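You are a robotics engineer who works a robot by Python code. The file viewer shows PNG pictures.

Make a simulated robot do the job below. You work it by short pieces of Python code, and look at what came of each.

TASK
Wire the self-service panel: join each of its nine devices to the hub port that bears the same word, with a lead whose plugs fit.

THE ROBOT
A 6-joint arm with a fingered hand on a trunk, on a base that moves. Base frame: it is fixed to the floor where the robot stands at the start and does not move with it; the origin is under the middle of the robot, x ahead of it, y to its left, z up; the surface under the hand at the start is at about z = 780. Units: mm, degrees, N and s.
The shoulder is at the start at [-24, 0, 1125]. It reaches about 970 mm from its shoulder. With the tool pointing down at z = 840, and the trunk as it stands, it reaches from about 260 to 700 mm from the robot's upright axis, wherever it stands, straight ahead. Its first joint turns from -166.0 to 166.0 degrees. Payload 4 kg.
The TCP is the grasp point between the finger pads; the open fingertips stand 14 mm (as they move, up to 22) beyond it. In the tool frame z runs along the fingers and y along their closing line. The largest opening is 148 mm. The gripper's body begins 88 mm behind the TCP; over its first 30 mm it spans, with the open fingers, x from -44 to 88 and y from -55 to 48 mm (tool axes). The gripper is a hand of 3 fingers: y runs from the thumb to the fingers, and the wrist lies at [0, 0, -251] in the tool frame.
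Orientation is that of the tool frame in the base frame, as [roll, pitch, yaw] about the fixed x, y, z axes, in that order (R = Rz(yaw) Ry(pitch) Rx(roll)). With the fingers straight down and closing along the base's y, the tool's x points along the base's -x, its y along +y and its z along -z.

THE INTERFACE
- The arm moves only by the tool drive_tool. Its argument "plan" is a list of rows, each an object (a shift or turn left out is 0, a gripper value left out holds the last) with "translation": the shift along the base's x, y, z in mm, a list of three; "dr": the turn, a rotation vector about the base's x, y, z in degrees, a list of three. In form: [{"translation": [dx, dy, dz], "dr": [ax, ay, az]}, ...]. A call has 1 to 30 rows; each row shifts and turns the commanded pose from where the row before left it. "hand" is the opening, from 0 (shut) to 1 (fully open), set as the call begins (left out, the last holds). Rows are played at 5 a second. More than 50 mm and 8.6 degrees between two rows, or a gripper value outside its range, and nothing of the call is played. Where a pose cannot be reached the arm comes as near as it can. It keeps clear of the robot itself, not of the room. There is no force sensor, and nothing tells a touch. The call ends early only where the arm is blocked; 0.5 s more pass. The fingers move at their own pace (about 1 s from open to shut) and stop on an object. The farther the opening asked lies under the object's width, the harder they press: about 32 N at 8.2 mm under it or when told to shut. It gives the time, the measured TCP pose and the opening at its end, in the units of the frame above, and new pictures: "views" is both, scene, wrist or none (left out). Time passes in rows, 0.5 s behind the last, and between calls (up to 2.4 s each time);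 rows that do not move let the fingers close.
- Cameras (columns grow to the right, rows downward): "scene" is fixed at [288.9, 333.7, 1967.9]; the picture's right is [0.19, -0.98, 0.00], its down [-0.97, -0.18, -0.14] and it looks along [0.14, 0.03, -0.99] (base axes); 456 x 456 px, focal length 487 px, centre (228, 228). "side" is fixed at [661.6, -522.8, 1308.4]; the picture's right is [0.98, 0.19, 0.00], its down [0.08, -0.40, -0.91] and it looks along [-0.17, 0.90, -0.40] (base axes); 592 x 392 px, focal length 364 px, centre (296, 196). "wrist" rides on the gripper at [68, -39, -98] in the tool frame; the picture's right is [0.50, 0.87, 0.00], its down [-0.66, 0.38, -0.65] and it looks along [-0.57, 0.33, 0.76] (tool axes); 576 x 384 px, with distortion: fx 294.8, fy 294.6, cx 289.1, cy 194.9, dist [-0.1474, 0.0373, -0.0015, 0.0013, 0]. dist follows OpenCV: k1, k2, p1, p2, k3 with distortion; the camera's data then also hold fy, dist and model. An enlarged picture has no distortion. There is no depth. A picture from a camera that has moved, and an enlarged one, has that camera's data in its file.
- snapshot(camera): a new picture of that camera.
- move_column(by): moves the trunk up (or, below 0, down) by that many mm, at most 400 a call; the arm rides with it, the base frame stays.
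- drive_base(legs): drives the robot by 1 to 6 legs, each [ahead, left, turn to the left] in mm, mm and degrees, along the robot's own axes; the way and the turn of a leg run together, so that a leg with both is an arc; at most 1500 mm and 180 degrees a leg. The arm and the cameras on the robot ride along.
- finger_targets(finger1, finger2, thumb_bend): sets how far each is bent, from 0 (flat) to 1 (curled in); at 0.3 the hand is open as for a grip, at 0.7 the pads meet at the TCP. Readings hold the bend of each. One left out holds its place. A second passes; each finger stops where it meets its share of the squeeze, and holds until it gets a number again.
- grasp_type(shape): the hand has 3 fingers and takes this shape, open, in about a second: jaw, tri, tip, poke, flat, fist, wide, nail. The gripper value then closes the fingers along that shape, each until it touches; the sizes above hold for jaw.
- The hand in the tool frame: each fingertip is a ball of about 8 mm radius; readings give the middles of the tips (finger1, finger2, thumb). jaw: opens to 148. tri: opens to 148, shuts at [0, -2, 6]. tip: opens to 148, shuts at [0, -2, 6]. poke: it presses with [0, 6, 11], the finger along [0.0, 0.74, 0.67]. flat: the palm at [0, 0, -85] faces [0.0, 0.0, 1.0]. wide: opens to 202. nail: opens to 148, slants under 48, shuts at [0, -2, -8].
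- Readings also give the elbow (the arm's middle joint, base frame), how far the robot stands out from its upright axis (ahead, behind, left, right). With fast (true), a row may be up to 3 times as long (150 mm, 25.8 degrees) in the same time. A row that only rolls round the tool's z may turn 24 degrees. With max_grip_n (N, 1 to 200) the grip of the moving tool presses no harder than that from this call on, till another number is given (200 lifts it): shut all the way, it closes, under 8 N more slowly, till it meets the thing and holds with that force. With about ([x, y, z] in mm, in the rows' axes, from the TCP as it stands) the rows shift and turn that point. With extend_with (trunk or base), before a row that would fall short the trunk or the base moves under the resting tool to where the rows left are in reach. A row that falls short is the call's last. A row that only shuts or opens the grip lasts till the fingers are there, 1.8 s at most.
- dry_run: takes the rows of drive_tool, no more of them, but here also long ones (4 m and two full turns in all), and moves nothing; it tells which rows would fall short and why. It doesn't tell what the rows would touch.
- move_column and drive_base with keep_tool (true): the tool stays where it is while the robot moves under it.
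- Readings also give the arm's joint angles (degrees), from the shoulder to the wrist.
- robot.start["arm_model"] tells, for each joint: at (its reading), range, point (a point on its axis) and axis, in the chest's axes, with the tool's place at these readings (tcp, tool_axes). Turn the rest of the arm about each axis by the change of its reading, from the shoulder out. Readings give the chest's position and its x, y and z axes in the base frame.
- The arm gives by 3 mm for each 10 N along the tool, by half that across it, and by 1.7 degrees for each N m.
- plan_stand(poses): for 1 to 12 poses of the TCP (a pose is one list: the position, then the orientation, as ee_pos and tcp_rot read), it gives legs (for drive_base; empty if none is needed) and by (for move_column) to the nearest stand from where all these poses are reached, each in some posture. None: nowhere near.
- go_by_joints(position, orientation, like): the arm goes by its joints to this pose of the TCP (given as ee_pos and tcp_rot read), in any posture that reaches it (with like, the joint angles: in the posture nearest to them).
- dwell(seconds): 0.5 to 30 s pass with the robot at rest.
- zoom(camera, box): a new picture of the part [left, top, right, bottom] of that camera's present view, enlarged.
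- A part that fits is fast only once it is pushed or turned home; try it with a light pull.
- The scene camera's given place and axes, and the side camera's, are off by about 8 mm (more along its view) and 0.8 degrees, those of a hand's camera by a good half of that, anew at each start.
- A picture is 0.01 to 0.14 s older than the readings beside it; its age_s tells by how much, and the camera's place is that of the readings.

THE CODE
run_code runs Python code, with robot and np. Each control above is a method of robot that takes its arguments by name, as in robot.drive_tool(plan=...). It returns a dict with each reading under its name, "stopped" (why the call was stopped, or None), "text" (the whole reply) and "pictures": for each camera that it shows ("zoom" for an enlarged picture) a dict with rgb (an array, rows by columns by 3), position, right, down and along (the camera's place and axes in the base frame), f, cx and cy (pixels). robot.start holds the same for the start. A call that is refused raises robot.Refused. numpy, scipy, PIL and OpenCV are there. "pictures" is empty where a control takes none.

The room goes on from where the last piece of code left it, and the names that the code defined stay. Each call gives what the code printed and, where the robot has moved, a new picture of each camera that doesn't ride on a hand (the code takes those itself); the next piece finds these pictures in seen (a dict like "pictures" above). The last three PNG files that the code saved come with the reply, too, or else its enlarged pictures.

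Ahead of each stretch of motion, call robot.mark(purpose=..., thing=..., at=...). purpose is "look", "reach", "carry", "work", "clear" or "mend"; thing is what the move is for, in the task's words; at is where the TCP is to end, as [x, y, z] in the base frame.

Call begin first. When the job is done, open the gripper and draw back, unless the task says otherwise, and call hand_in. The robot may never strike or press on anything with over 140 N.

Request:
begin()

```text
The code runs in /workdir/runs/start0.
time_s: 0.0
ee_pos: [322.1, 292.3, 1226.0]
tcp_rot: [180.0, -0.1, -179.9]
opening: 148.3
shape: jaw
bend: [0.3, 0.3, 0.3]
fingertips: [[71.1, 40.9, 6.6], [-71.1, 41.1, 6.3], [-0.5, -81.3, 5.7]]
joint angles: [-44.5, 4.8, 0.0, 87.4, -5.4, 82.3, -45.0]
elbow: [74.6, 49.3, 1485.0]
trunk travel left (down, up): [-275.0, 42.0]
robot x, y, heading: [1.1, -0.4, -0.2]
stands out: [405.0, 278.0, 356.0, 260.0]
chest position: [-54.1, 0.7, 1128.1]
chest axes: [[0.9912, 0.0, -0.1322], [0.0, 1.0, 0.0], [0.1322, 0.0, 0.9912]]
at 0 s; pictures: scene, side
```

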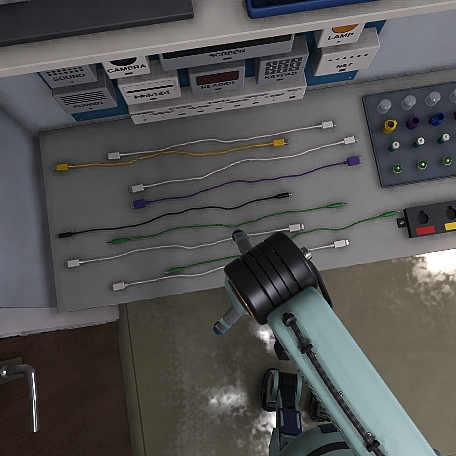

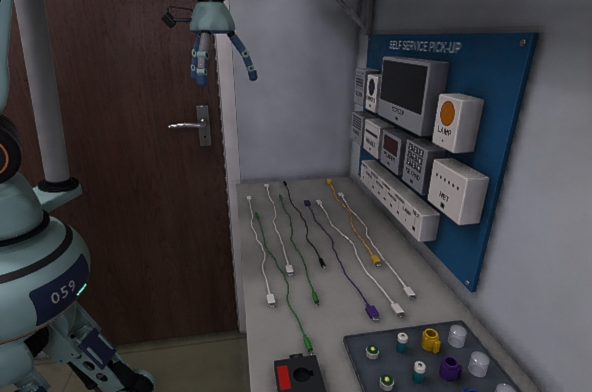

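```python
import numpy as np, json
from PIL import Image
print(robot.start.keys())
print(robot.start['arm_model'])
for k,v in robot.start['pictures'].items():
    print(k,{a:b for a,b in v.items() if a!='rgb'})
def save(p,name):
    Image.fromarray(np.asarray(p['rgb']).astype(np.uint8)).save(name)
r=robot.zoom(camera='side',box=[340,20,540,260]); z=r['pictures']['zoom']; print(z['rgb'].shape,{a:b for a,b in z.items() if a!='rgb'}); save(z,'a.png')
r=robot.zoom(camera='scene',box=[30,0,400,140]); z=r['pictures']['zoom']; print(z['rgb'].shape); save(z,'b.png')
r=robot.snapshot(camera='wrist'); print(r['text']); w=r['pictures']['wrist'];save(w,'c.png');print({a:b for a,b in w.items() if a!='rgb'})
```

```text
dict_keys(['stopped', 'text', 'time_s', 'ee_pos', 'tcp_rot', 'opening', 'shape', 'bend', 'fingertips', 'joint angles', 'elbow', 'trunk travel left (down, up)', 'robot x, y, heading', 'stands out', 'chest position', 'chest axes', 'pictures', 'arm_model'])
{'at': [-44.48, 4.84, 0.0, 87.4, -5.38, 82.34, -45.04], 'range': [[-164.0, 164.0], [-84.0, 118.0], [0.0, 0.0], [2.0, 147.0], [-164.0, 164.0], [-115.0, 115.0], [-172.0, 172.0]], 'point': [[30.0, 0.0, -167.5], [30.0, 0.0, 0.0], [36.8, 6.6, 111.9], [79.6, 48.7, 369.9], [159.5, 127.1, 403.5], [327.0, 291.7, 394.3], [336.3, 291.7, 325.0]], 'axis': [[0.0, 0.0, -1.0], [-0.7007, 0.7134, 0.0], [0.0, 0.0, 0.0], [-0.7007, 0.7134, 0.0], [0.7129, 0.7002, -0.0391], [-0.7002, 0.7077, -0.0937], [0.1327, 0.0, -0.9912]], 'slides': [False, False, False, False, False, False, False], 'tcp': [360.3, 291.7, 145.9], 'tool_axes': [[-0.9912, 0.0002, -0.1327], [0.0002, 1.0, 0.0001], [0.1327, 0.0, -0.9912]]}
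scene {'position': array([ 288.9,  333.7, 1967.9]), 'right': array([ 0.1868, -0.9824,  0.    ]), 'down': array([-0.9727, -0.1849, -0.1404]), 'along': array([ 0.1379,  0.0262, -0.9901]), 'f': 487.3, 'cx': 228.0, 'cy': 228.0, 'age_s': 0.028}
wrist {'position': array([ 252.7,  251.5, 1322.6]), 'right': array([-5.006e-01,  8.656e-01, -4.000e-04]), 'down': array([0.6544, 0.3788, 0.6545]), 'along': array([ 0.5667,  0.3273, -0.7562]), 'f': 294.8, 'cx': 289.1, 'cy': 194.9, 'fy': 294.6, 'dist': array([-0.1474,  0.0373, -0.0015,  0.0013,  0.    ]), 'model': 'radial', 'age_s': 0.05}
side {'position': array([ 661.6, -522.8, 1308.4]), 'right': array([0.9825, 0.1863, 0.    ]), 'down': array([ 0.0754, -0.3977, -0.9144]), 'along': array([-0.1704,  0.8984, -0.4047]), 'f': 363.7, 'cx': 296.0, 'cy': 196.0, 'age_s': 0.036}
(392, 592, 3) {'position': array([ 661.6, -522.8, 1308.4]), 'right': array([0.9825, 0.1863, 0.    ]), 'down': array([ 0.0754, -0.3977, -0.9144]), 'along': array([-0.1704,  0.8984, -0.4047]), 'f': 594.0, 'cx': 108.5, 'cy': 287.5, 'age_s': 0.036}
(456, 456, 3)
taken
{'position': array([ 252.7,  251.5, 1322.6]), 'right': array([-5.006e-01,  8.656e-01, -4.000e-04]), 'down': array([0.6544, 0.3788, 0.6545]), 'along': array([ 0.5667,  0.3273, -0.7562]), 'f': 294.8, 'cx': 289.1, 'cy': 194.9, 'fy': 294.6, 'dist': array([-0.1474,  0.0373, -0.0015,  0.0013,  0.    ]), 'model': 'radial', 'age_s': 0.05}
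at 0 s; pictures: a.png, b.png, c.png
```

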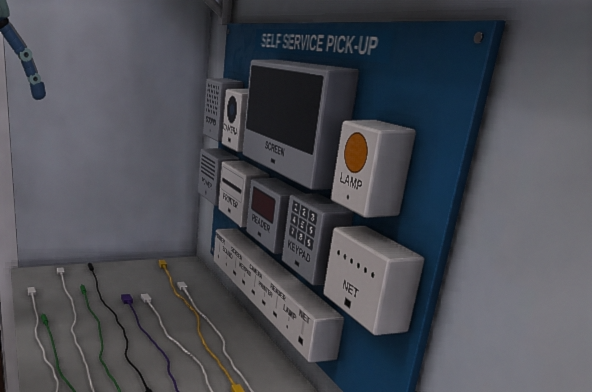

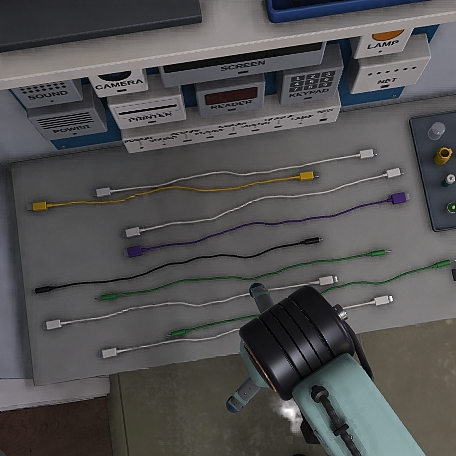

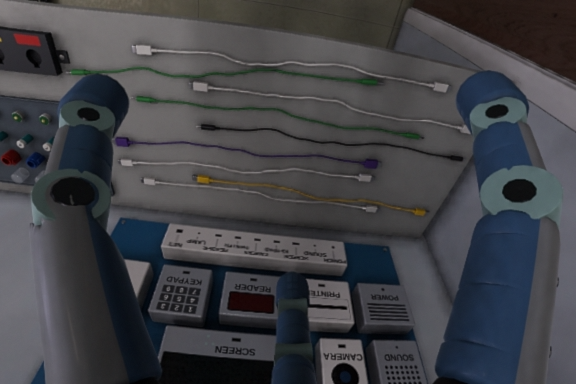

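```python
Z={}
def zoom(cam,box,name=None,rot=False):
    r=robot.zoom(camera=cam,box=[int(round(b)) for b in box]); z=r['pictures']['zoom']
    if name:
        Z[name]=z
        im=Image.fromarray(np.asarray(z['rgb']).astype(np.uint8))
        if rot: im=im.rotate(180)
        im.save(name+'.png')
    return z
z=zoom('wrist',[155,205,260,275],'w1',True); print({a:b for a,b in z.items() if a!='rgb'}, z['rgb'].shape)
z=zoom('wrist',[250,215,355,285],'w2',True)
z=zoom('side',[350,140,455,245],'s1')
```

```text
{'position': array([ 252.7,  251.5, 1322.6]), 'right': array([-5.006e-01,  8.656e-01, -4.000e-04]), 'down': array([0.6544, 0.3788, 0.6545]), 'along': array([ 0.5667,  0.3273, -0.7562]), 'f': 1525.8, 'cx': 726.6, 'cy': -51.7, 'age_s': 0.05} (384, 576, 3)
at 0 s; pictures: w1.png, w2.png, s1.png
```

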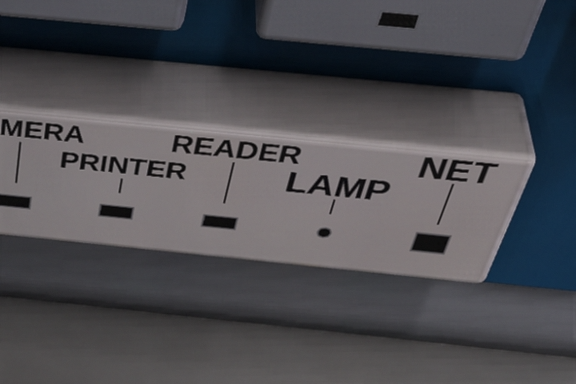

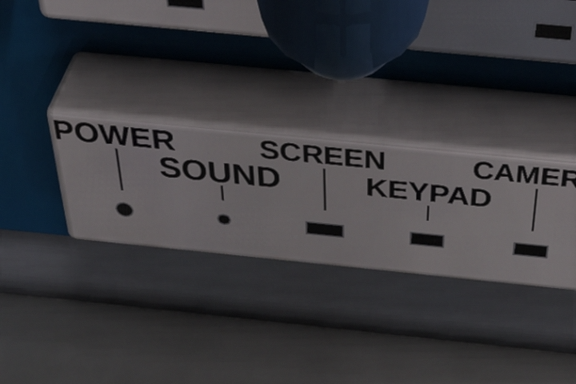

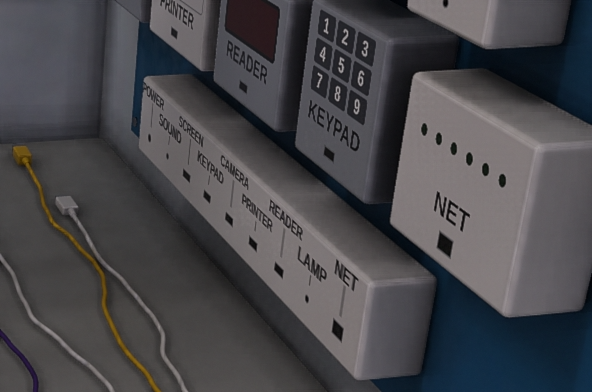

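```python
z=zoom('wrist',[115,250,275,357],'w3',True)
z=zoom('wrist',[270,270,430,377],'w4',True)
z=zoom('side',[340,50,490,150],'s2')
```

```text
at 0 s; pictures: w3.png, w4.png, s2.png
```

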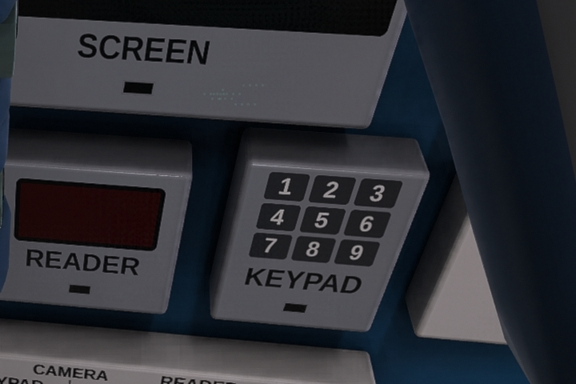

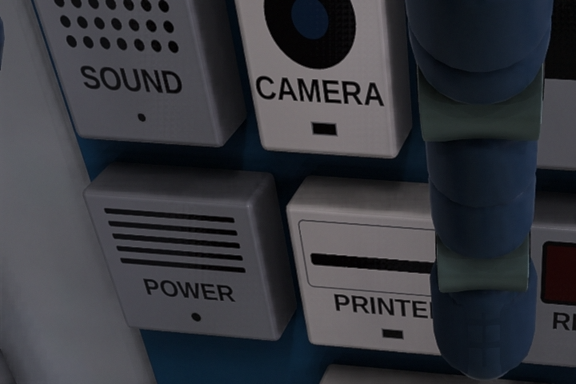

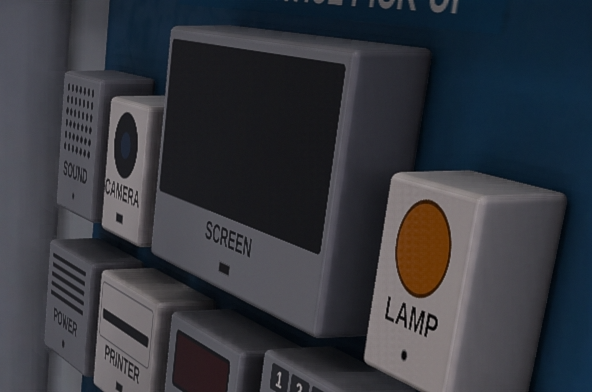

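```python
z=zoom('scene',[265,110,365,210],'p1')
z=zoom('scene',[270,180,410,320],'p2')
z=zoom('scene',[45,140,155,250],'p3')
```

```text
at 0 s; pictures: p1.png, p2.png, p3.png
```

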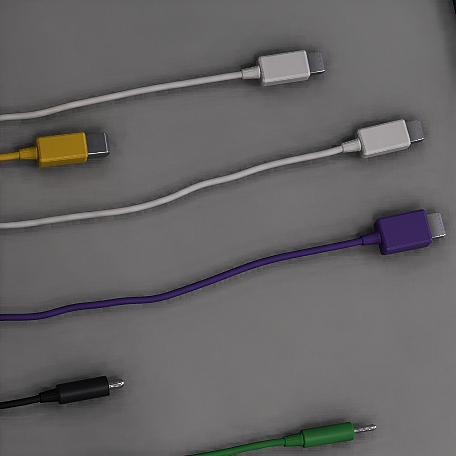

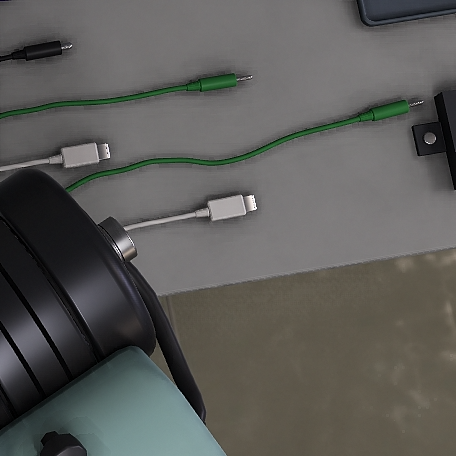

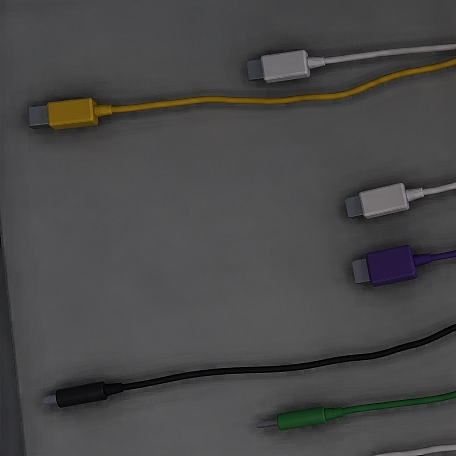

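```python
import cv2
from scipy.spatial.transform import Rotation as Rot
def ray(p,u,v):
    if 'dist' in p and p.get('dist') is not None:
        K=np.array([[p['f'],0,p['cx']],[0,p.get('fy',p['f']),p['cy']],[0,0,1]])
        q=cv2.undistortPoints(np.array([[[u,v]]],float),K,np.array(p['dist']))[0,0]
    else: q=np.array([(u-p['cx'])/p['f'],(v-p['cy'])/p['f']])
    d=np.array(p['right'])*q[0]+np.array(p['down'])*q[1]+np.array(p['along'])
    return np.array(p['position'],float),d/np.linalg.norm(d)
def proj(p,X):
    X=np.array(X,float)-np.array(p['position'])
    x,y,z=X@p['right'],X@p['down'],X@p['along']
    x/=z;y/=z
    if 'dist' in p and p.get('dist') is not None:
        k1,k2,p1,p2,k3=p['dist'];r2=x*x+y*y;s=1+k1*r2+k2*r2*r2+k3*r2**3
        x,y=x*s+2*p1*x*y+p2*(r2+2*x*x),y*s+p1*(r2+2*y*y)+2*p2*x*y
    return np.array([p['cx']+p['f']*x,p['cy']+p.get('fy',p['f'])*y])
def tri(rays):
    A=np.zeros((3,3));b=np.zeros(3)
    for o,d in rays:
        M=np.eye(3)-np.outer(d,d);A+=M;b+=M@o
    X=np.linalg.solve(A,b)
    return X,[float(np.linalg.norm(np.cross(X-o,d))) for o,d in rays]
def onplane(r,ax,val):
    o,d=r;return o+d*(val-o[ax])/d[ax]
def rr(n,u,v,rot=False):
    p=Z[n]
    if rot: u,v=p['rgb'].shape[1]-1-u,p['rgb'].shape[0]-1-v
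    return ray(p,u,v)
np.set_printoptions(precision=1,suppress=True,linewidth=160)
obs={'hNET':[('w1',430,243,1),('s1',337,329,0)],'hLAMP':[('w1',324,232,1),('s1',307,298,0)],'hREADER':[('w1',219,221,1),('s1',279,269,0)],
'hPRINTER':[('w1',116,211,1),('s1',253,243,0)],'hCAMERA':[('w2',530,250,1),('s1',229,219,0)],'hKEYPAD':[('w2',427,239,1),('s1',207,196,0)],
'hSCREEN':[('w2',324,229,1),('s1',186,176,0)],'hSOUND':[('w2',223,219,1),('s1',167,156,0)],'hPOWER':[('w2',124,209,1),('s1',149,138,0)],
'KEYPAD':[('w3',295,307,1),('s1',329,153,0)],'READER':[('w3',80,289,1),('s1',243,87,0)],'PRINTER':[('w4',392,333,1),('s1',174,33,0)],
'SCREEN':[('w3',138,87,1),('s2',224,268,0)],'CAMERA':[('w4',324,128,1),('s2',119,217,0)],'SOUND':[('w4',141,117,1),('s2',73,196,0)],'POWER':[('w4',196,317,1),('s2',62,343,0)]}
for k,o in obs.items():
    X,e=tri([rr(*a) for a in o]);print(k,X,np.round(e,1))
print(onplane(rr('s1',445,243),0,730),onplane(rr('s2',404,355),0,730))
for n,u,v in [('p1',284,68),('p1',62,149),('p1',385,138),('p1',405,232),('p1',82,389),('p1',327,435),('p2',80,155),('p2',225,207),('p2',390,109),('p3',285,66),('p3',72,113),('p3',385,201),('p3',392,266),('p3',80,395),('p3',300,418)]:
    print(n,u,v,onplane(rr(n,u,v),2,788))
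```

```text
hNET [795.5 280.4 886.5] [0.4 0.4]
hLAMP [780.2 321.7 886.2] [0.4 0.4]
hREADER [764.6 363.1 886.1] [0.3 0.3]
hPRINTER [748.9 404.2 885.7] [0.3 0.3]
hCAMERA [733.2 445.8 885.1] [0.2 0.2]
hKEYPAD [717.5 487.  885.3] [0.2 0.2]
hSCREEN [701.7 528.9 884.4] [0.4 0.4]
hSOUND [685.9 570.5 884.3] [0.2 0.2]
hPOWER [670.  611.8 884.1] [0.2 0.2]
KEYPAD [781.2 318.8 991.9] [0.6 0.6]
READER [733.  445.1 990.9] [0.5 0.5]
PRINTER [683.3 578.1 990. ] [0.5 0.5]
SCREEN [ 740.2  427.2 1116.8] [0.7 0.7]
CAMERA [ 673.   604.1 1116.4] [0.4 0.4]
SOUND [ 635.1  706.3 1115.1] [0.6 0.6]
POWER [634.  704.5 989.9] [0. 0.]
[ 730.  -232.5 1179.6] [ 730.  -192.3 1223.6]
p1 284 68 [757.9 168.  788. ]
p1 62 149 [689.3 280.6 788. ]
p1 385 138 [728.7 107.1 788. ]
p1 405 232 [678.   88.2 788. ]
p1 82 389 [558.7 246.8 788. ]
p1 327 435 [558.5 112.5 788. ]
p2 80 155 [484.6 205.2 788. ]
p2 225 207 [466.1  92.1 788. ]
p2 390 109 [562.8 -18.6 788. ]
p3 285 66 [578.6 679.3 788. ]
p3 72 113 [526.3 798.6 788. ]
p3 385 201 [508.6 602.4 788. ]
p3 392 266 [470.8 590.  788. ]
p3 80 395 [361.  754.1 788. ]
p3 300 418 [371.9 623.8 788. ]
at 0 s; pictures: none, as the robot has not moved
```

```python
z=zoom('side',[140,0,290,100],'h1')
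z=zoom('side',[335,245,435,330],'s3')
z=zoom('side',[250,250,350,365],'s4')
```

```text
at 0 s; pictures: h1.png, s3.png, s4.png
```

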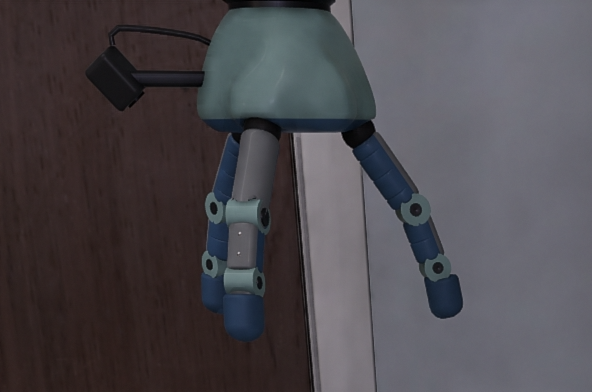

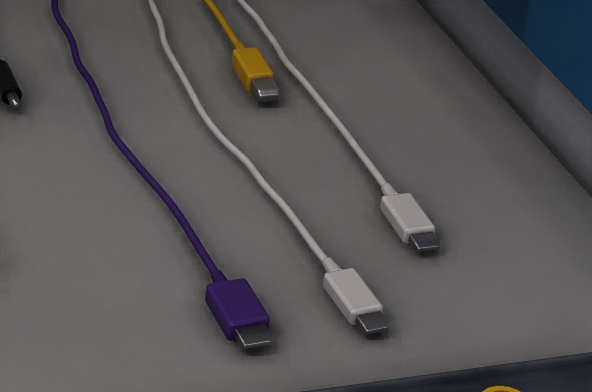

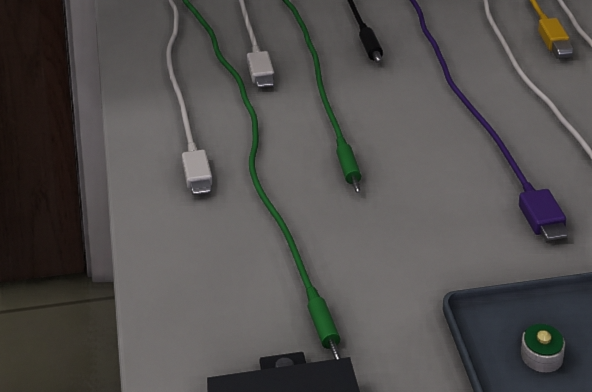

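```python
z=zoom('wrist',[112,135,220,205],'w5',True)
z=zoom('wrist',[120,35,228,107],'w6',True)
z=zoom('wrist',[345,145,453,220],'w7',True)
```

```text
at 0 s; pictures: w5.png, w6.png, w7.png
```

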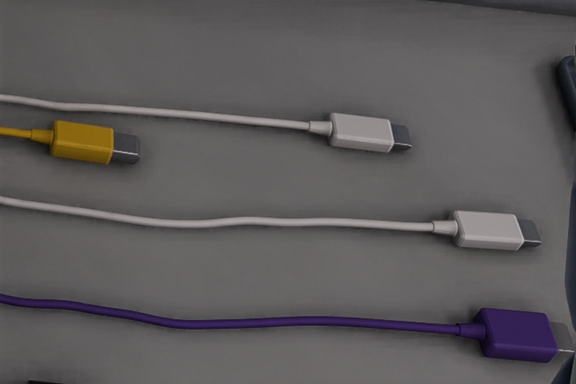

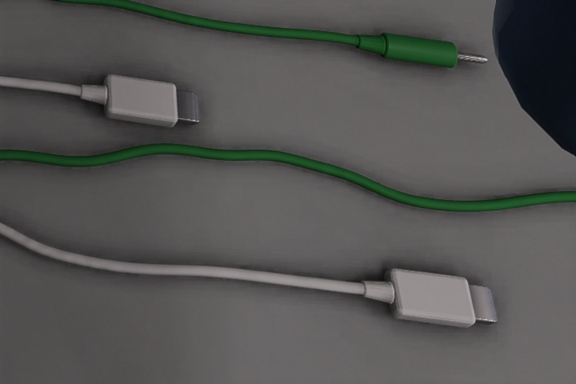

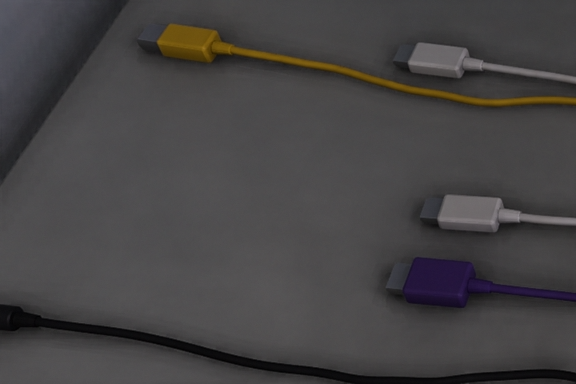

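```python
PHI=np.radians(20.74)
def setframe(phi):
    global PHI,A_,B_,PF
    PHI=phi;A_=np.array([np.cos(phi),np.sin(phi),0]);B_=np.array([-np.sin(phi),np.cos(phi),0]);PF=np.array([A_,B_,[0,0,1.]]).T
setframe(PHI)
def toP(X): return np.array(X,float)@PF
def toW(P): return np.array(P,float)@PF.T
def projN(p,X):
    X=X-np.array(p['position']);x,y,z=X@np.array(p['right']),X@np.array(p['down']),X@np.array(p['along'])
    x=x/z;y=y/z
    if p.get('dist') is not None:
        k1,k2,p1,p2,k3=p['dist'];r2=x*x+y*y;s=1+k1*r2+k2*r2*r2+k3*r2**3
        x,y=x*s+2*p1*x*y+p2*(r2+2*x*x),y*s+p1*(r2+2*y*y)+2*p2*x*y
    return np.stack([p['cx']+p['f']*x,p['cy']+p.get('fy',p['f'])*y],-1)
def tiles(cam,box,w,h):
    out=[]
    for y in np.arange(box[1],box[3],h-4):
        for x in np.arange(box[0],box[2],w-4):
            W,H={'scene':(456,456),'side':(592,392),'wrist':(576,384)}[cam]
            x0=min(x,W-w);y0=min(y,H-h)
            out.append(zoom(cam,[x0,y0,x0+w,y0+h]))
    return out
def ortho(ps,grid):
    acc=np.zeros(grid.shape[:2]+(3,));wt=np.zeros(grid.shape[:2])
    for p in ps:
        uv=projN(p,grid).astype(np.float32);H,W=p['rgb'].shape[:2]
        im=cv2.remap(np.asarray(p['rgb']).astype(np.uint8),uv[...,0],uv[...,1],cv2.INTER_LINEAR)
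        w=np.clip(np.minimum(np.minimum(uv[...,0],W-1-uv[...,0]),np.minimum(uv[...,1],H-1-uv[...,1])),0,20)
        acc+=im*w[...,None];wt+=w
    return (acc/np.maximum(wt,1e-6)[...,None]).astype(np.uint8)
def tgrid(a0,a1,b0,b1,z,s):
    a=np.arange(a1,a0,-1/s);b=np.arange(b1,b0,-1/s);aa,bb=np.meshgrid(a,b,indexing='ij')
    return toW(np.stack([aa,bb,np.full_like(aa,z)],-1))
def annotate(im,v1,b1,s,step=50):
    im=im.copy()
    for b in range(int(b1//step*step),int(b1-im.shape[1]/s),-step):
        u=int((b1-b)*s);cv2.line(im,(u,0),(u,6),(255,255,0));cv2.putText(im,str(b),(u-12,18),0,0.35,(255,255,0))
    for a in range(int(v1//step*step),int(v1-im.shape[0]/s),-step):
        v=int((v1-a)*s);cv2.line(im,(0,v),(6,v),(255,255,0));cv2.putText(im,str(a),(8,v+4),0,0.35,(255,255,0))
    return im
T0=tiles('scene',[30,70,440,320],114,114)
im=ortho(T0,tgrid(380,920,-350,660,786,1.5))
Image.fromarray(annotate(np.clip(im*1.4,0,255).astype(np.uint8),920,660,1.5)).save('a.png')
z=zoom('side',[300,0,592,200],'s5')
z=zoom('scene',[0,0,228,228],'s6')
```

```text
at 0 s; pictures: a.png, s5.png, s6.png
```

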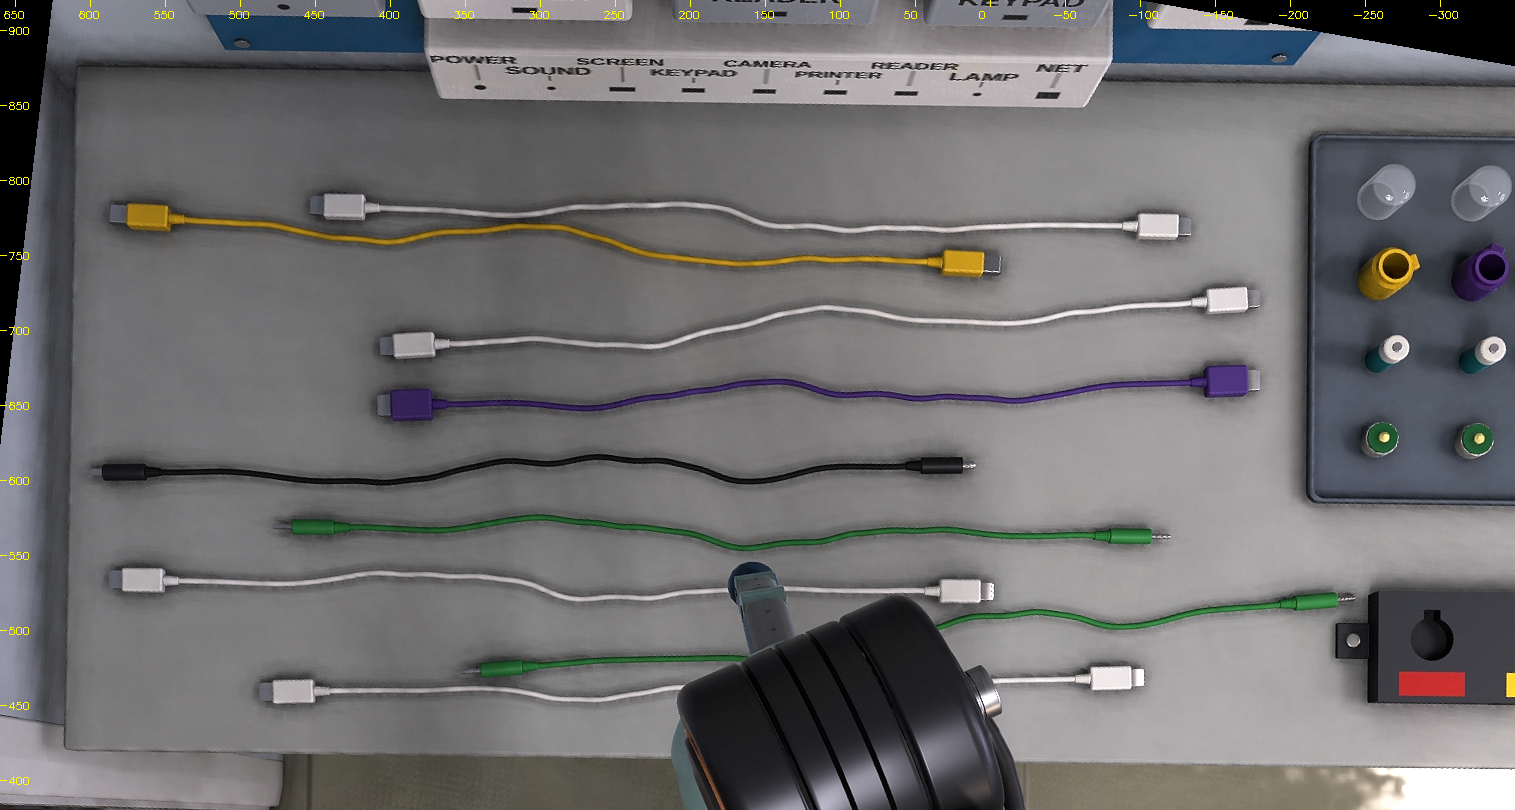

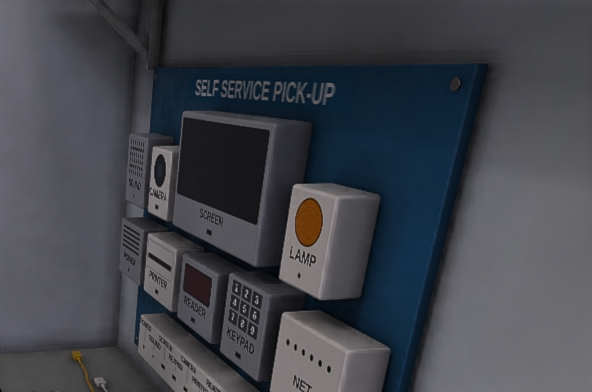

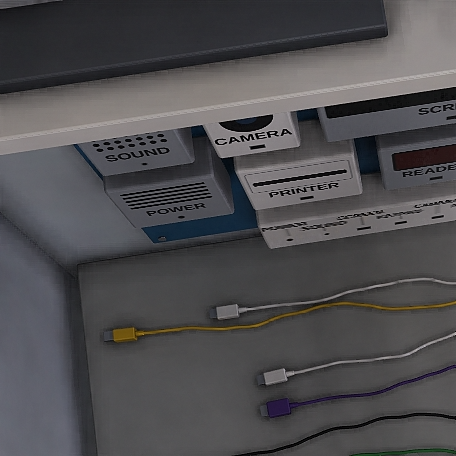

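```python
def crop(cam,X,half,name=None,up=1):
    p=seen[cam] if cam in globals().get('seen',{}) else robot.start['pictures'][cam]
    if cam=='wrist': p=robot.snapshot(camera='wrist')['pictures']['wrist']
    W,H={'scene':(456,456),'side':(592,392),'wrist':(576,384)}[cam]
    c=proj(p,X);hw=half;hh=half*H/W
    x0=np.clip(c[0]-hw,0,W-2*hw);y0=np.clip(c[1]-hh,0,H-2*hh)
    return zoom(cam,[x0,y0,x0+2*hw,y0+2*hh],name)
print(globals().get('seen',{}).keys())
ims=[]
for nm,P in [('u',[720,-160,785]),('hd',[666,-160,785]),('rj',[744,15,785]),('jk',[563,-100,785])]:
    z=crop('side',toW(P),18,'d'+nm);ims.append(z['rgb']);print(z['f'],z['cx'],z['cy'])
im=np.vstack([np.hstack(ims[:2]),np.hstack(ims[2:])]);Image.fromarray(np.clip(im*1.5,0,255).astype(np.uint8)).save('a.png')
ims=[]
for nm,P in [('u',[720,-160,785]),('hd',[666,-160,785]),('rj',[744,15,785]),('jk',[563,-100,785]),('br',[610,30,785]),('u2',[526,18,785])]:
    z=crop('scene',toW(P),19);ims.append(annotate(ortho([z],tgrid(P[0]-18,P[0]+18,P[1]-30,P[1]+30,788,10)),P[0]+18,P[1]+30,10,5)[:360,:600])
im=np.vstack([np.hstack(ims[:2]),np.hstack(ims[2:4]),np.hstack(ims[4:])]);Image.fromarray(np.clip(im*1.5,0,255).astype(np.uint8)).save('b.png')
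import os
for n in ['du','dhd','drj','djk']: os.remove(n+'.png')
```

```text
dict_keys(['scene', 'side'])
5819.1 -1112.0 -1580.0
5819.1 -712.0 -1628.0
5819.1 -824.0 -828.0
5819.1 152.0 -1420.0
at 0 s; pictures: a.png, b.png
```

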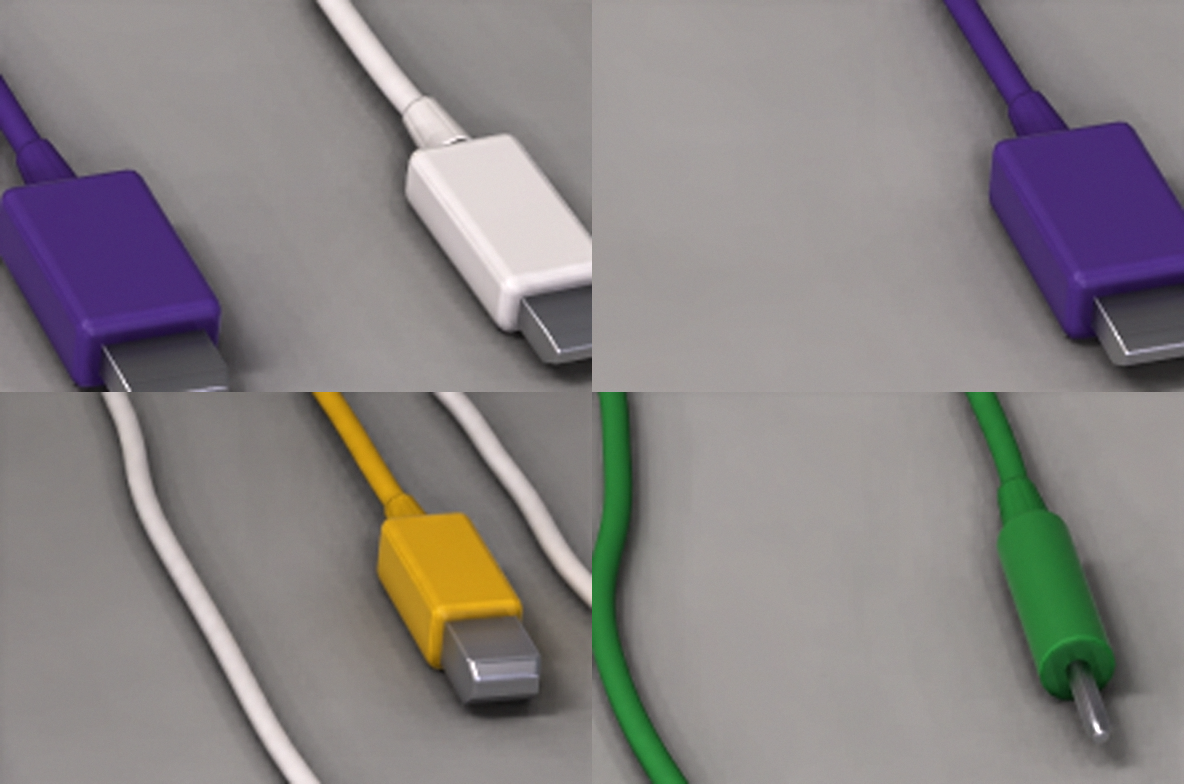

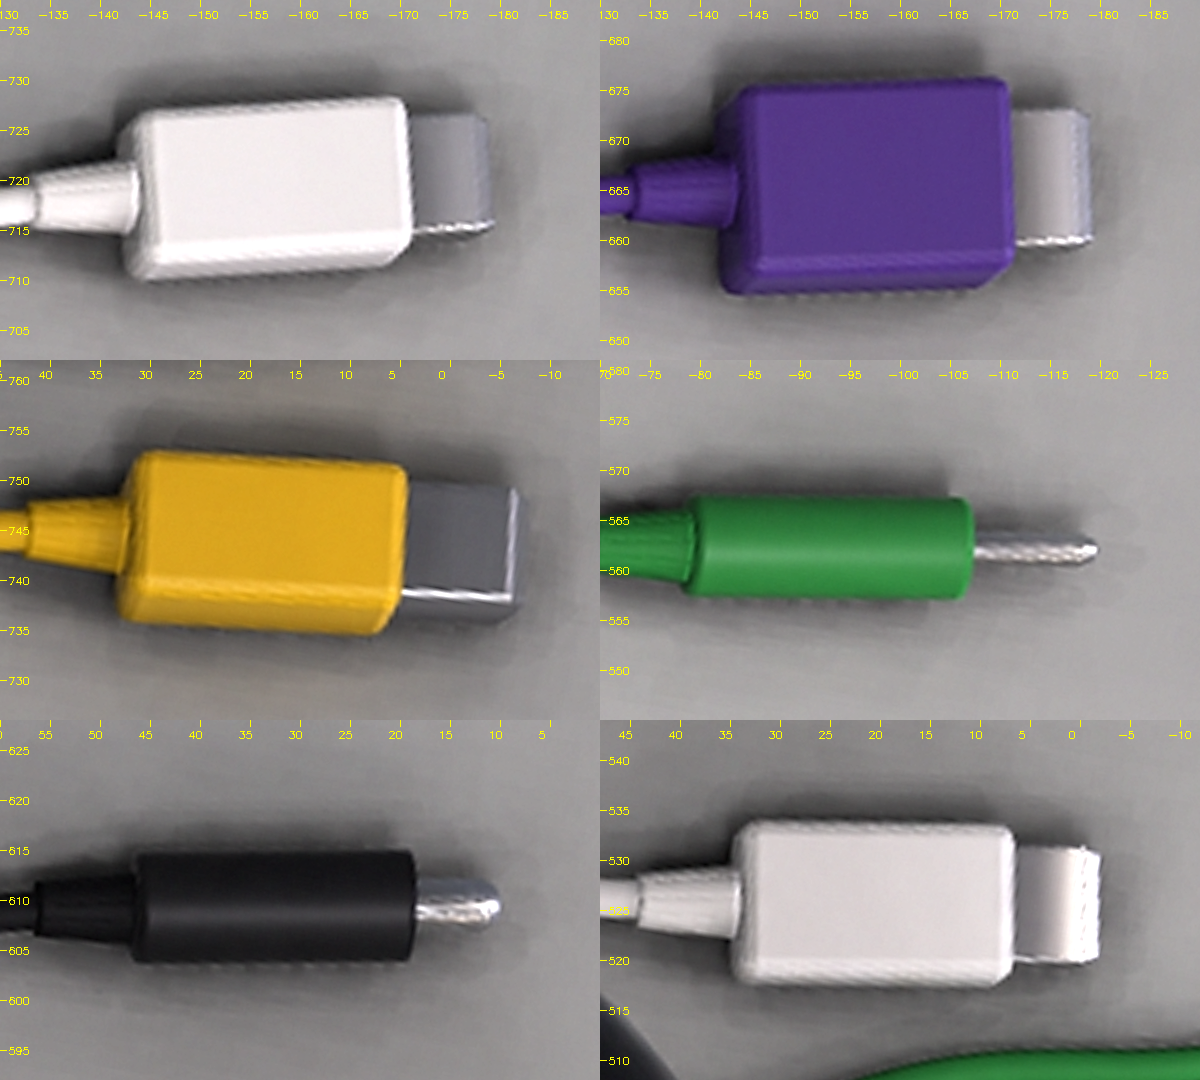

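```python
z=zoom('side',[0,150,365,392],'b1')
z=zoom('scene',[200,280,376,456],'b2')
z=zoom('wrist',[0,0,576,384],'b3',True)
def toolR(yaw,th,top='thumb'):
    # yaw: plug direction in the panel frame (deg, 0 = into panel, +90 = left)
    d=toW([np.cos(np.radians(yaw)),np.sin(np.radians(yaw)),0]);u=np.array([0,0,1.]);t=np.radians(th)
    z=np.sin(t)*d-np.cos(t)*u; y=-(np.cos(t)*d+np.sin(t)*u); x=np.cross(y,z)
    R=np.array([x,y,z]).T
    g={'thumb':0,'f1':-120,'f2':120}[top]
    return R@Rot.from_euler('z',g,degrees=True).as_matrix()
def pose(P,R): return [float(x) for x in list(toW(P))+list(Rot.from_matrix(R).as_euler('xyz',degrees=True))]
for top in ['thumb','f1','f2']:
    R=toolR(0,45,top);print(top,PF.T@R@np.array([68,-39,-98]))
    ps=[pose([770,-112,795],toolR(-90,45,top)),pose([775,565,795],toolR(90,45,top)),pose([520,-215,795],toolR(-90,45,top)),pose([460,470,795],toolR(90,45,top)),pose([465,-85,795],toolR(-90,45,top)),
    pose([830,435,1120],R),pose([830,-120,1120],R),pose([830,335,890],R),pose([830,-20,890],R)]
    print(robot.plan_stand(poses=ps)['text'])
```

```text
thumb [-41.7 -68.   96.9]
legs: [[150.0, 300.0, 0.0]]
by: 0.0
f1 [-41.4  67.8  97.1]
legs: [[150.0, 300.0, 0.0]]
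by: 0.0
f2 [-124.7    0.2   13.9]
legs: [[150.0, 300.0, 0.0]]
by: 0.0
at 0 s; pictures: scene, side, b1.png, b2.png, b3.png
```

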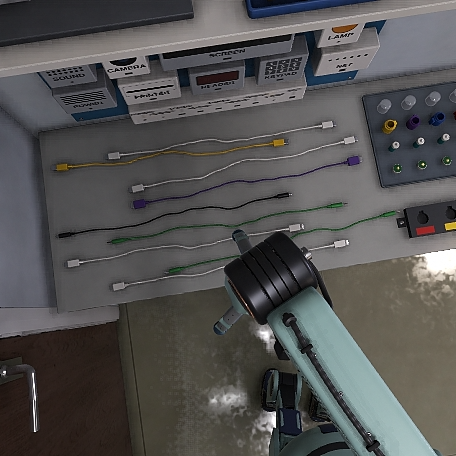

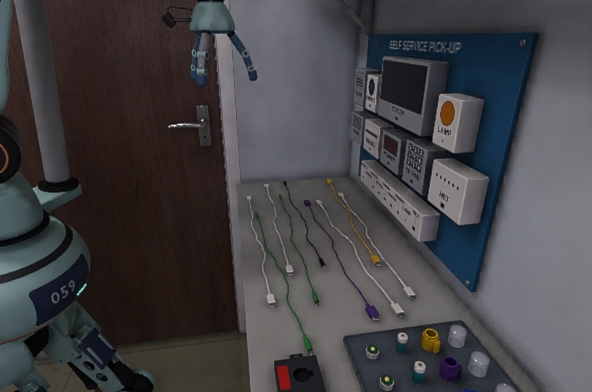

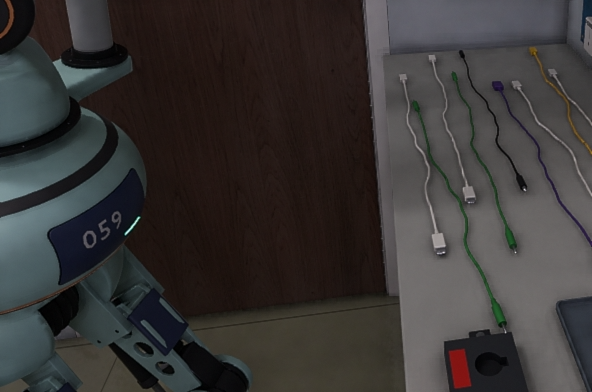

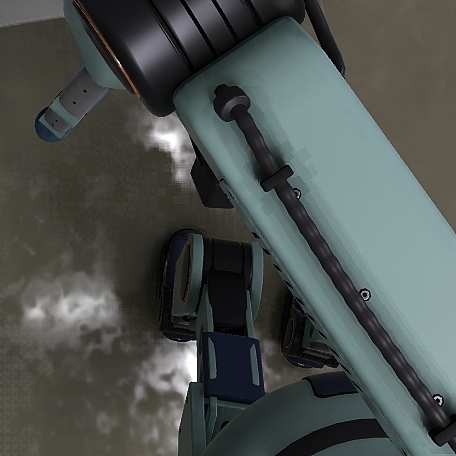

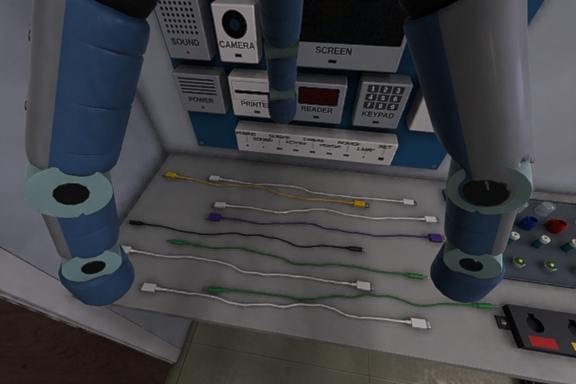

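```python
from scipy.optimize import least_squares
AM=robot.start['arm_model'];Q0=np.array(AM['at']);JP=np.array(AM['point']);JA=np.array(AM['axis']);JR=np.array(AM['range'])
IDX=[0,1,3,4,5,6]
def fk(q,chest_p,chest_R):
    R=np.eye(3);t=np.zeros(3);pts=[]
    for i in IDX:
        pts.append(R@JP[i]+t)
        Ri=Rot.from_rotvec(JA[i]/np.linalg.norm(JA[i])*np.radians(q[i]-Q0[i])).as_matrix()
        t=t+R@(JP[i]-Ri@JP[i]);R=R@Ri
    p=R@np.array(AM['tcp'])+t;Rt=R@np.array(AM['tool_axes']).T
    return chest_p+chest_R@p,chest_R@Rt,[chest_p+chest_R@x for x in pts]
CP0=np.array(robot.start['chest position']);CR0=np.array(robot.start['chest axes']).T
print(fk(Q0,CP0,CR0))
def ik(p,R,cp,cR,q0):
    def f(x):
        q=np.zeros(7);q[IDX]=x;pp,RR,_=fk(q,cp,cR)
        return np.r_[pp-p,Rot.from_matrix(RR@R.T).as_rotvec()*300]
    s=least_squares(f,np.clip(np.array(q0)[IDX],JR[IDX,0]+.1,JR[IDX,1]-.1),bounds=(JR[IDX,0],JR[IDX,1]))
    q=np.zeros(7);q[IDX]=s.x;return q,np.linalg.norm(s.fun)
ps=robot.start['pictures']
print('belly',onplane(ray(ps['side'],90,262),1,30),'foot',onplane(ray(ps['scene'],272,368),2,40),'mast',onplane(ray(ps['side'],58,187),1,190))
def chest(a,b,hd,dz=0):
    Rz=Rot.from_euler('z',hd,degrees=True).as_matrix();return toW([a,b,0])+Rz@CP0+[0,0,dz],Rz@CR0
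for top in ['thumb','f1','f2']:
  for (a,b) in [(170,200)]:
    cp,cR=chest(a,b,20.74);print(top,a,b)
    for P,yaw in [([770,-112,795],-90),([775,565,795],90),([520,-215,795],-90),([460,470,795],90),([465,-85,795],-90),([475,325,795],90),([526,20,795],-90),([830,435,1120],0),([830,-120,1120],0),([830,335,890],0),([830,-20,890],0),([830,160,990],0),([830,137,1120],0)]:
        qi,_=ik(toW([830,160,890]),toolR(0,45,top),cp,cR,[0,40,0,80,0,20,{'thumb':90,'f1':-30,'f2':-150}[top]])
        q,e=ik(toW(P),toolR(yaw,45,top),cp,cR,qi);print(P,yaw,q,round(e,1),toP(fk(q,cp,cR)[2][2]))
```

```text
(array([ 322.3,  292.4, 1225.1]), array([[-1.,  0.,  0.],
       [ 0.,  1.,  0.],
       [-0.,  0., -1.]]), [array([-46.5,   0.7, 958.1]), array([ -24.4,    0.7, 1124.1]), array([  73.7,   49.4, 1484.2]), array([ 157.3,  127.8, 1507. ]), array([ 322.1,  292.4, 1475.7]), array([ 322.2,  292.4, 1405.8])])
belly [114.6  30.  870.7] foot [ 55.6 117.4  40. ] mast [-77.4 190.  962.1]
thumb 170 200
[770, -112, 795] -90 [ 12.   66.3   0.   61.9 121.  -51.6 119.8] 0.0 [ 508.2  126.5 1192.6]
[775, 565, 795] 90 [-20.6  58.2   0.   93.8 -56.6 -34.3 172. ] 137.6 [ 481.4  319.8 1245.6]
[520, -215, 795] -90 [ 31.4  49.7   0.  111.4  70.5 -36.1 165.3] 0.0 [ 436.2   39.3 1300.7]
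[460, 470, 795] 90 [-15.5  45.6   0.  132.4 -68.8 -44.7 172. ] 0.0 [ 457.5  279.4 1319.6]
[465, -85, 795] -90 [ 17.8  44.2   0.  126.6  79.6 -41.  172. ] 27.3 [ 449.9  112.7 1327.4]
[475, 325, 795] 90 [  8.8  45.6   0.  131.9 -92.9 -45.7 172. ] 3.7 [ 464.8  155.9 1318.5]
[526, 20, 795] -90 [  0.6  45.8   0.  122.1  95.4 -44.9 172. ] 7.6 [ 469.1  197.4 1316.6]
[830, 435, 1120] 0 [-26.   25.6   0.   84.4 133.1 -28.5  59.7] 0.0 [ 362.9  286.8 1419.1]
[830, -120, 1120] 0 [ 33.8  32.6   0.   72.9  47.3  36.9 117. ] 0.0 [ 377.5   70.6 1390.6]
[830, 335, 890] 0 [-14.7  41.9   0.   98.6  44.4 -16.8 146. ] 0.0 [ 446.1  271.6 1339.4]
[830, -20, 890] 0 [ 16.2  43.7   0.   95.1  -3.8 -11.1 172. ] 66.4 [ 450.3  121.1 1330.3]
[830, 160, 990] 0 [  2.9  28.8   0.  102.1   6.2  -3.2 172. ] 14.6 [ 398.3  190.  1402.9]
[830, 137, 1120] 0 [  7.6  18.1   0.   95.8  23.9  15.  152.2] 0.0 [ 341.2  180.6 1445.1]
f1 170 200
[770, -112, 795] -90 [ 12.   66.3   0.   61.9 121.  -51.6  -0.2] 0.0 [ 508.2  126.4 1192.6]
[775, 565, 795] 90 [ -16.2   69.4    0.    55.  -122.6  -50.8  126.7] 0.0 [ 504.7  302.3 1173.3]
[520, -215, 795] -90 [ 31.4  49.7   0.  111.4  70.5 -36.1  45.3] 0.0 [ 436.2   39.3 1300.7]
[460, 470, 795] 90 [-15.5  45.6   0.  132.4 -68.8 -44.7  52. ] 0.0 [ 457.5  279.4 1319.6]
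[465, -85, 795] -90 [ 17.9  45.7   0.  130.8  67.8 -44.1  66.1] 0.0 [ 454.6  110.4 1319.2]
[475, 325, 795] 90 [  8.7  45.4   0.  131.4 -94.3 -45.6  53.8] 0.0 [ 464.2  156.5 1319.6]
[526, 20, 795] -90 [  0.5  46.1   0.  123.3  92.5 -45.   55.7] 0.0 [ 469.8  198.1 1315.3]
[830, 435, 1120] 0 [-26.   25.6   0.   84.4 -46.8  28.5 119.7] 0.0 [ 362.9  286.8 1419.1]
[830, -120, 1120] 0 [  34.2   32.1    0.    75.1 -128.4  -35.9  172. ] 9.0 [ 374.4   70.7 1393.2]
[830, 335, 890] 0 [-14.7  41.9   0.   98.6  44.4 -16.8  25.9] 0.0 [ 446.1  271.6 1339.4]
[830, -20, 890] 0 [ 23.4  45.1   0.   91.8 -69.5 -19.7 113.7] 0.0 [ 442.9   84.7 1323.8]
[830, 160, 990] 0 [  4.7  28.9   0.  102.5 -44.2  -5.3 101.2] 0.0 [ 398.1  183.2 1402.7]
[830, 137, 1120] 0 [ 7.6 18.1  0.  95.8 23.9 15.  32.2] 0.0 [ 341.2  180.6 1445.1]
f2 170 200
[770, -112, 795] -90 [  12.    66.3    0.    61.9  121.   -51.7 -120.2] 0.0 [ 508.2  126.5 1192.5]
[775, 565, 795] 90 [ -16.2   69.4    0.    55.  -122.5  -50.8    6.7] 0.0 [ 504.7  302.2 1173.4]
[520, -215, 795] -90 [ 31.4  49.7   0.  111.4  70.6 -36.1 -74.7] 0.0 [ 436.3   39.3 1300.7]
[460, 470, 795] 90 [-15.5  45.6   0.  132.4 -68.8 -44.7 -68. ] 0.0 [ 457.5  279.4 1319.5]
[465, -85, 795] -90 [ 17.9  45.7   0.  130.8  67.9 -44.1 -53.9] 0.0 [ 454.6  110.4 1319.2]
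[475, 325, 795] 90 [  8.7  45.4   0.  131.4 -94.3 -45.6 -66.2] 0.0 [ 464.2  156.5 1319.5]
[526, 20, 795] -90 [  0.5  46.1   0.  123.3  92.5 -45.  -64.3] 0.0 [ 469.9  198.2 1315.3]
[830, 435, 1120] 0 [-26.   25.6   0.   84.4 -46.9  28.5  -0.3] 0.0 [ 362.9  286.8 1419.1]
[830, -120, 1120] 0 [  33.8   32.7    0.    72.9 -132.8  -36.9   57.1] 0.0 [ 377.5   70.7 1390.6]
[830, 335, 890] 0 [-14.7  41.9   0.   98.6  44.4 -16.8 -94.1] 0.0 [ 446.1  271.6 1339.4]
[830, -20, 890] 0 [ 23.4  45.1   0.   91.8 -69.5 -19.7  -6.4] 0.0 [ 442.9   84.7 1323.8]
[830, 160, 990] 0 [  4.7  28.9   0.  102.5 -44.1  -5.3 -18.9] 0.0 [ 398.1  183.2 1402.7]
[830, 137, 1120] 0 [  7.6  18.1   0.   95.8  23.9  15.  -87.8] 0.0 [ 341.2  180.6 1445.1]
at 0 s; pictures: none, as the robot has not moved
```

```python
p0=np.array(robot.start['ee_pos']);R0=Rot.from_euler('xyz',robot.start['tcp_rot'],degrees=True).as_matrix()
z=zoom('side',[155,0,265,90],'h2')
def radial(n,u,v,az):
    o,d=rr(n,u,v);o=R0.T@(o-p0);d=R0.T@d
    e=np.array([np.cos(np.radians(az)),np.sin(np.radians(az)),0]);nn=np.cross([0,0,1],e)
    X=o-d*(o@nn)/(d@nn);return np.array([X@e,X[2]])
for nm,u,v in [('base',358,132),('pip',416,208),('dip',438,266),('tip',445,301),('end',448,319),('tipL',429,301),('tipR',463,300),('palm',375,115)]:
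    print(nm,radial('h1',u,v,150))
for nm,u,v in [('c1',84,72),('c2',112,47),('c3',148,82),('c4',122,111),('cable',110,30),('arm',135,78)]:
    print(nm,radial('h1',u,v,-30))
W0=tiles('wrist',[110,200,440,384],96,64)
def pgrid(b0,b1,z0,z1,a,s):
    zz=np.arange(z1,z0,-1/s);b=np.arange(b1,b0,-1/s);z_,b_=np.meshgrid(zz,b,indexing='ij')
    return toW(np.stack([np.full_like(z_,a),b_,z_],-1))
S0=tiles('side',[340,40,510,260],99,65)
im1=ortho(W0,pgrid(-220,520,850,1200,843,2));im2=ortho(S0,pgrid(-220,520,850,1200,843,2))
Image.fromarray(np.vstack([annotate(np.clip(im1*1.8,0,255).astype(np.uint8),1200,520,2),annotate(np.clip(im2*1.5,0,255).astype(np.uint8),1200,520,2)])).save('a.png')
```

```text
base [ 40.2 -85.2]
pip [ 71.1 -45. ]
dip [ 82.5 -12.9]
tip [85.8  7. ]
end [87.1 17.3]
tipL [76.1  6.7]
tipR [96.8  6.7]
palm [ 50.4 -93.9]
c1 [ 101.6 -113.5]
c2 [  86.  -125.5]
c3 [  70.  -109.2]
c4 [ 85.  -95.1]
cable [  85.9 -133.4]
arm [  76.3 -111. ]
at 0 s; pictures: h2.png, a.png
```

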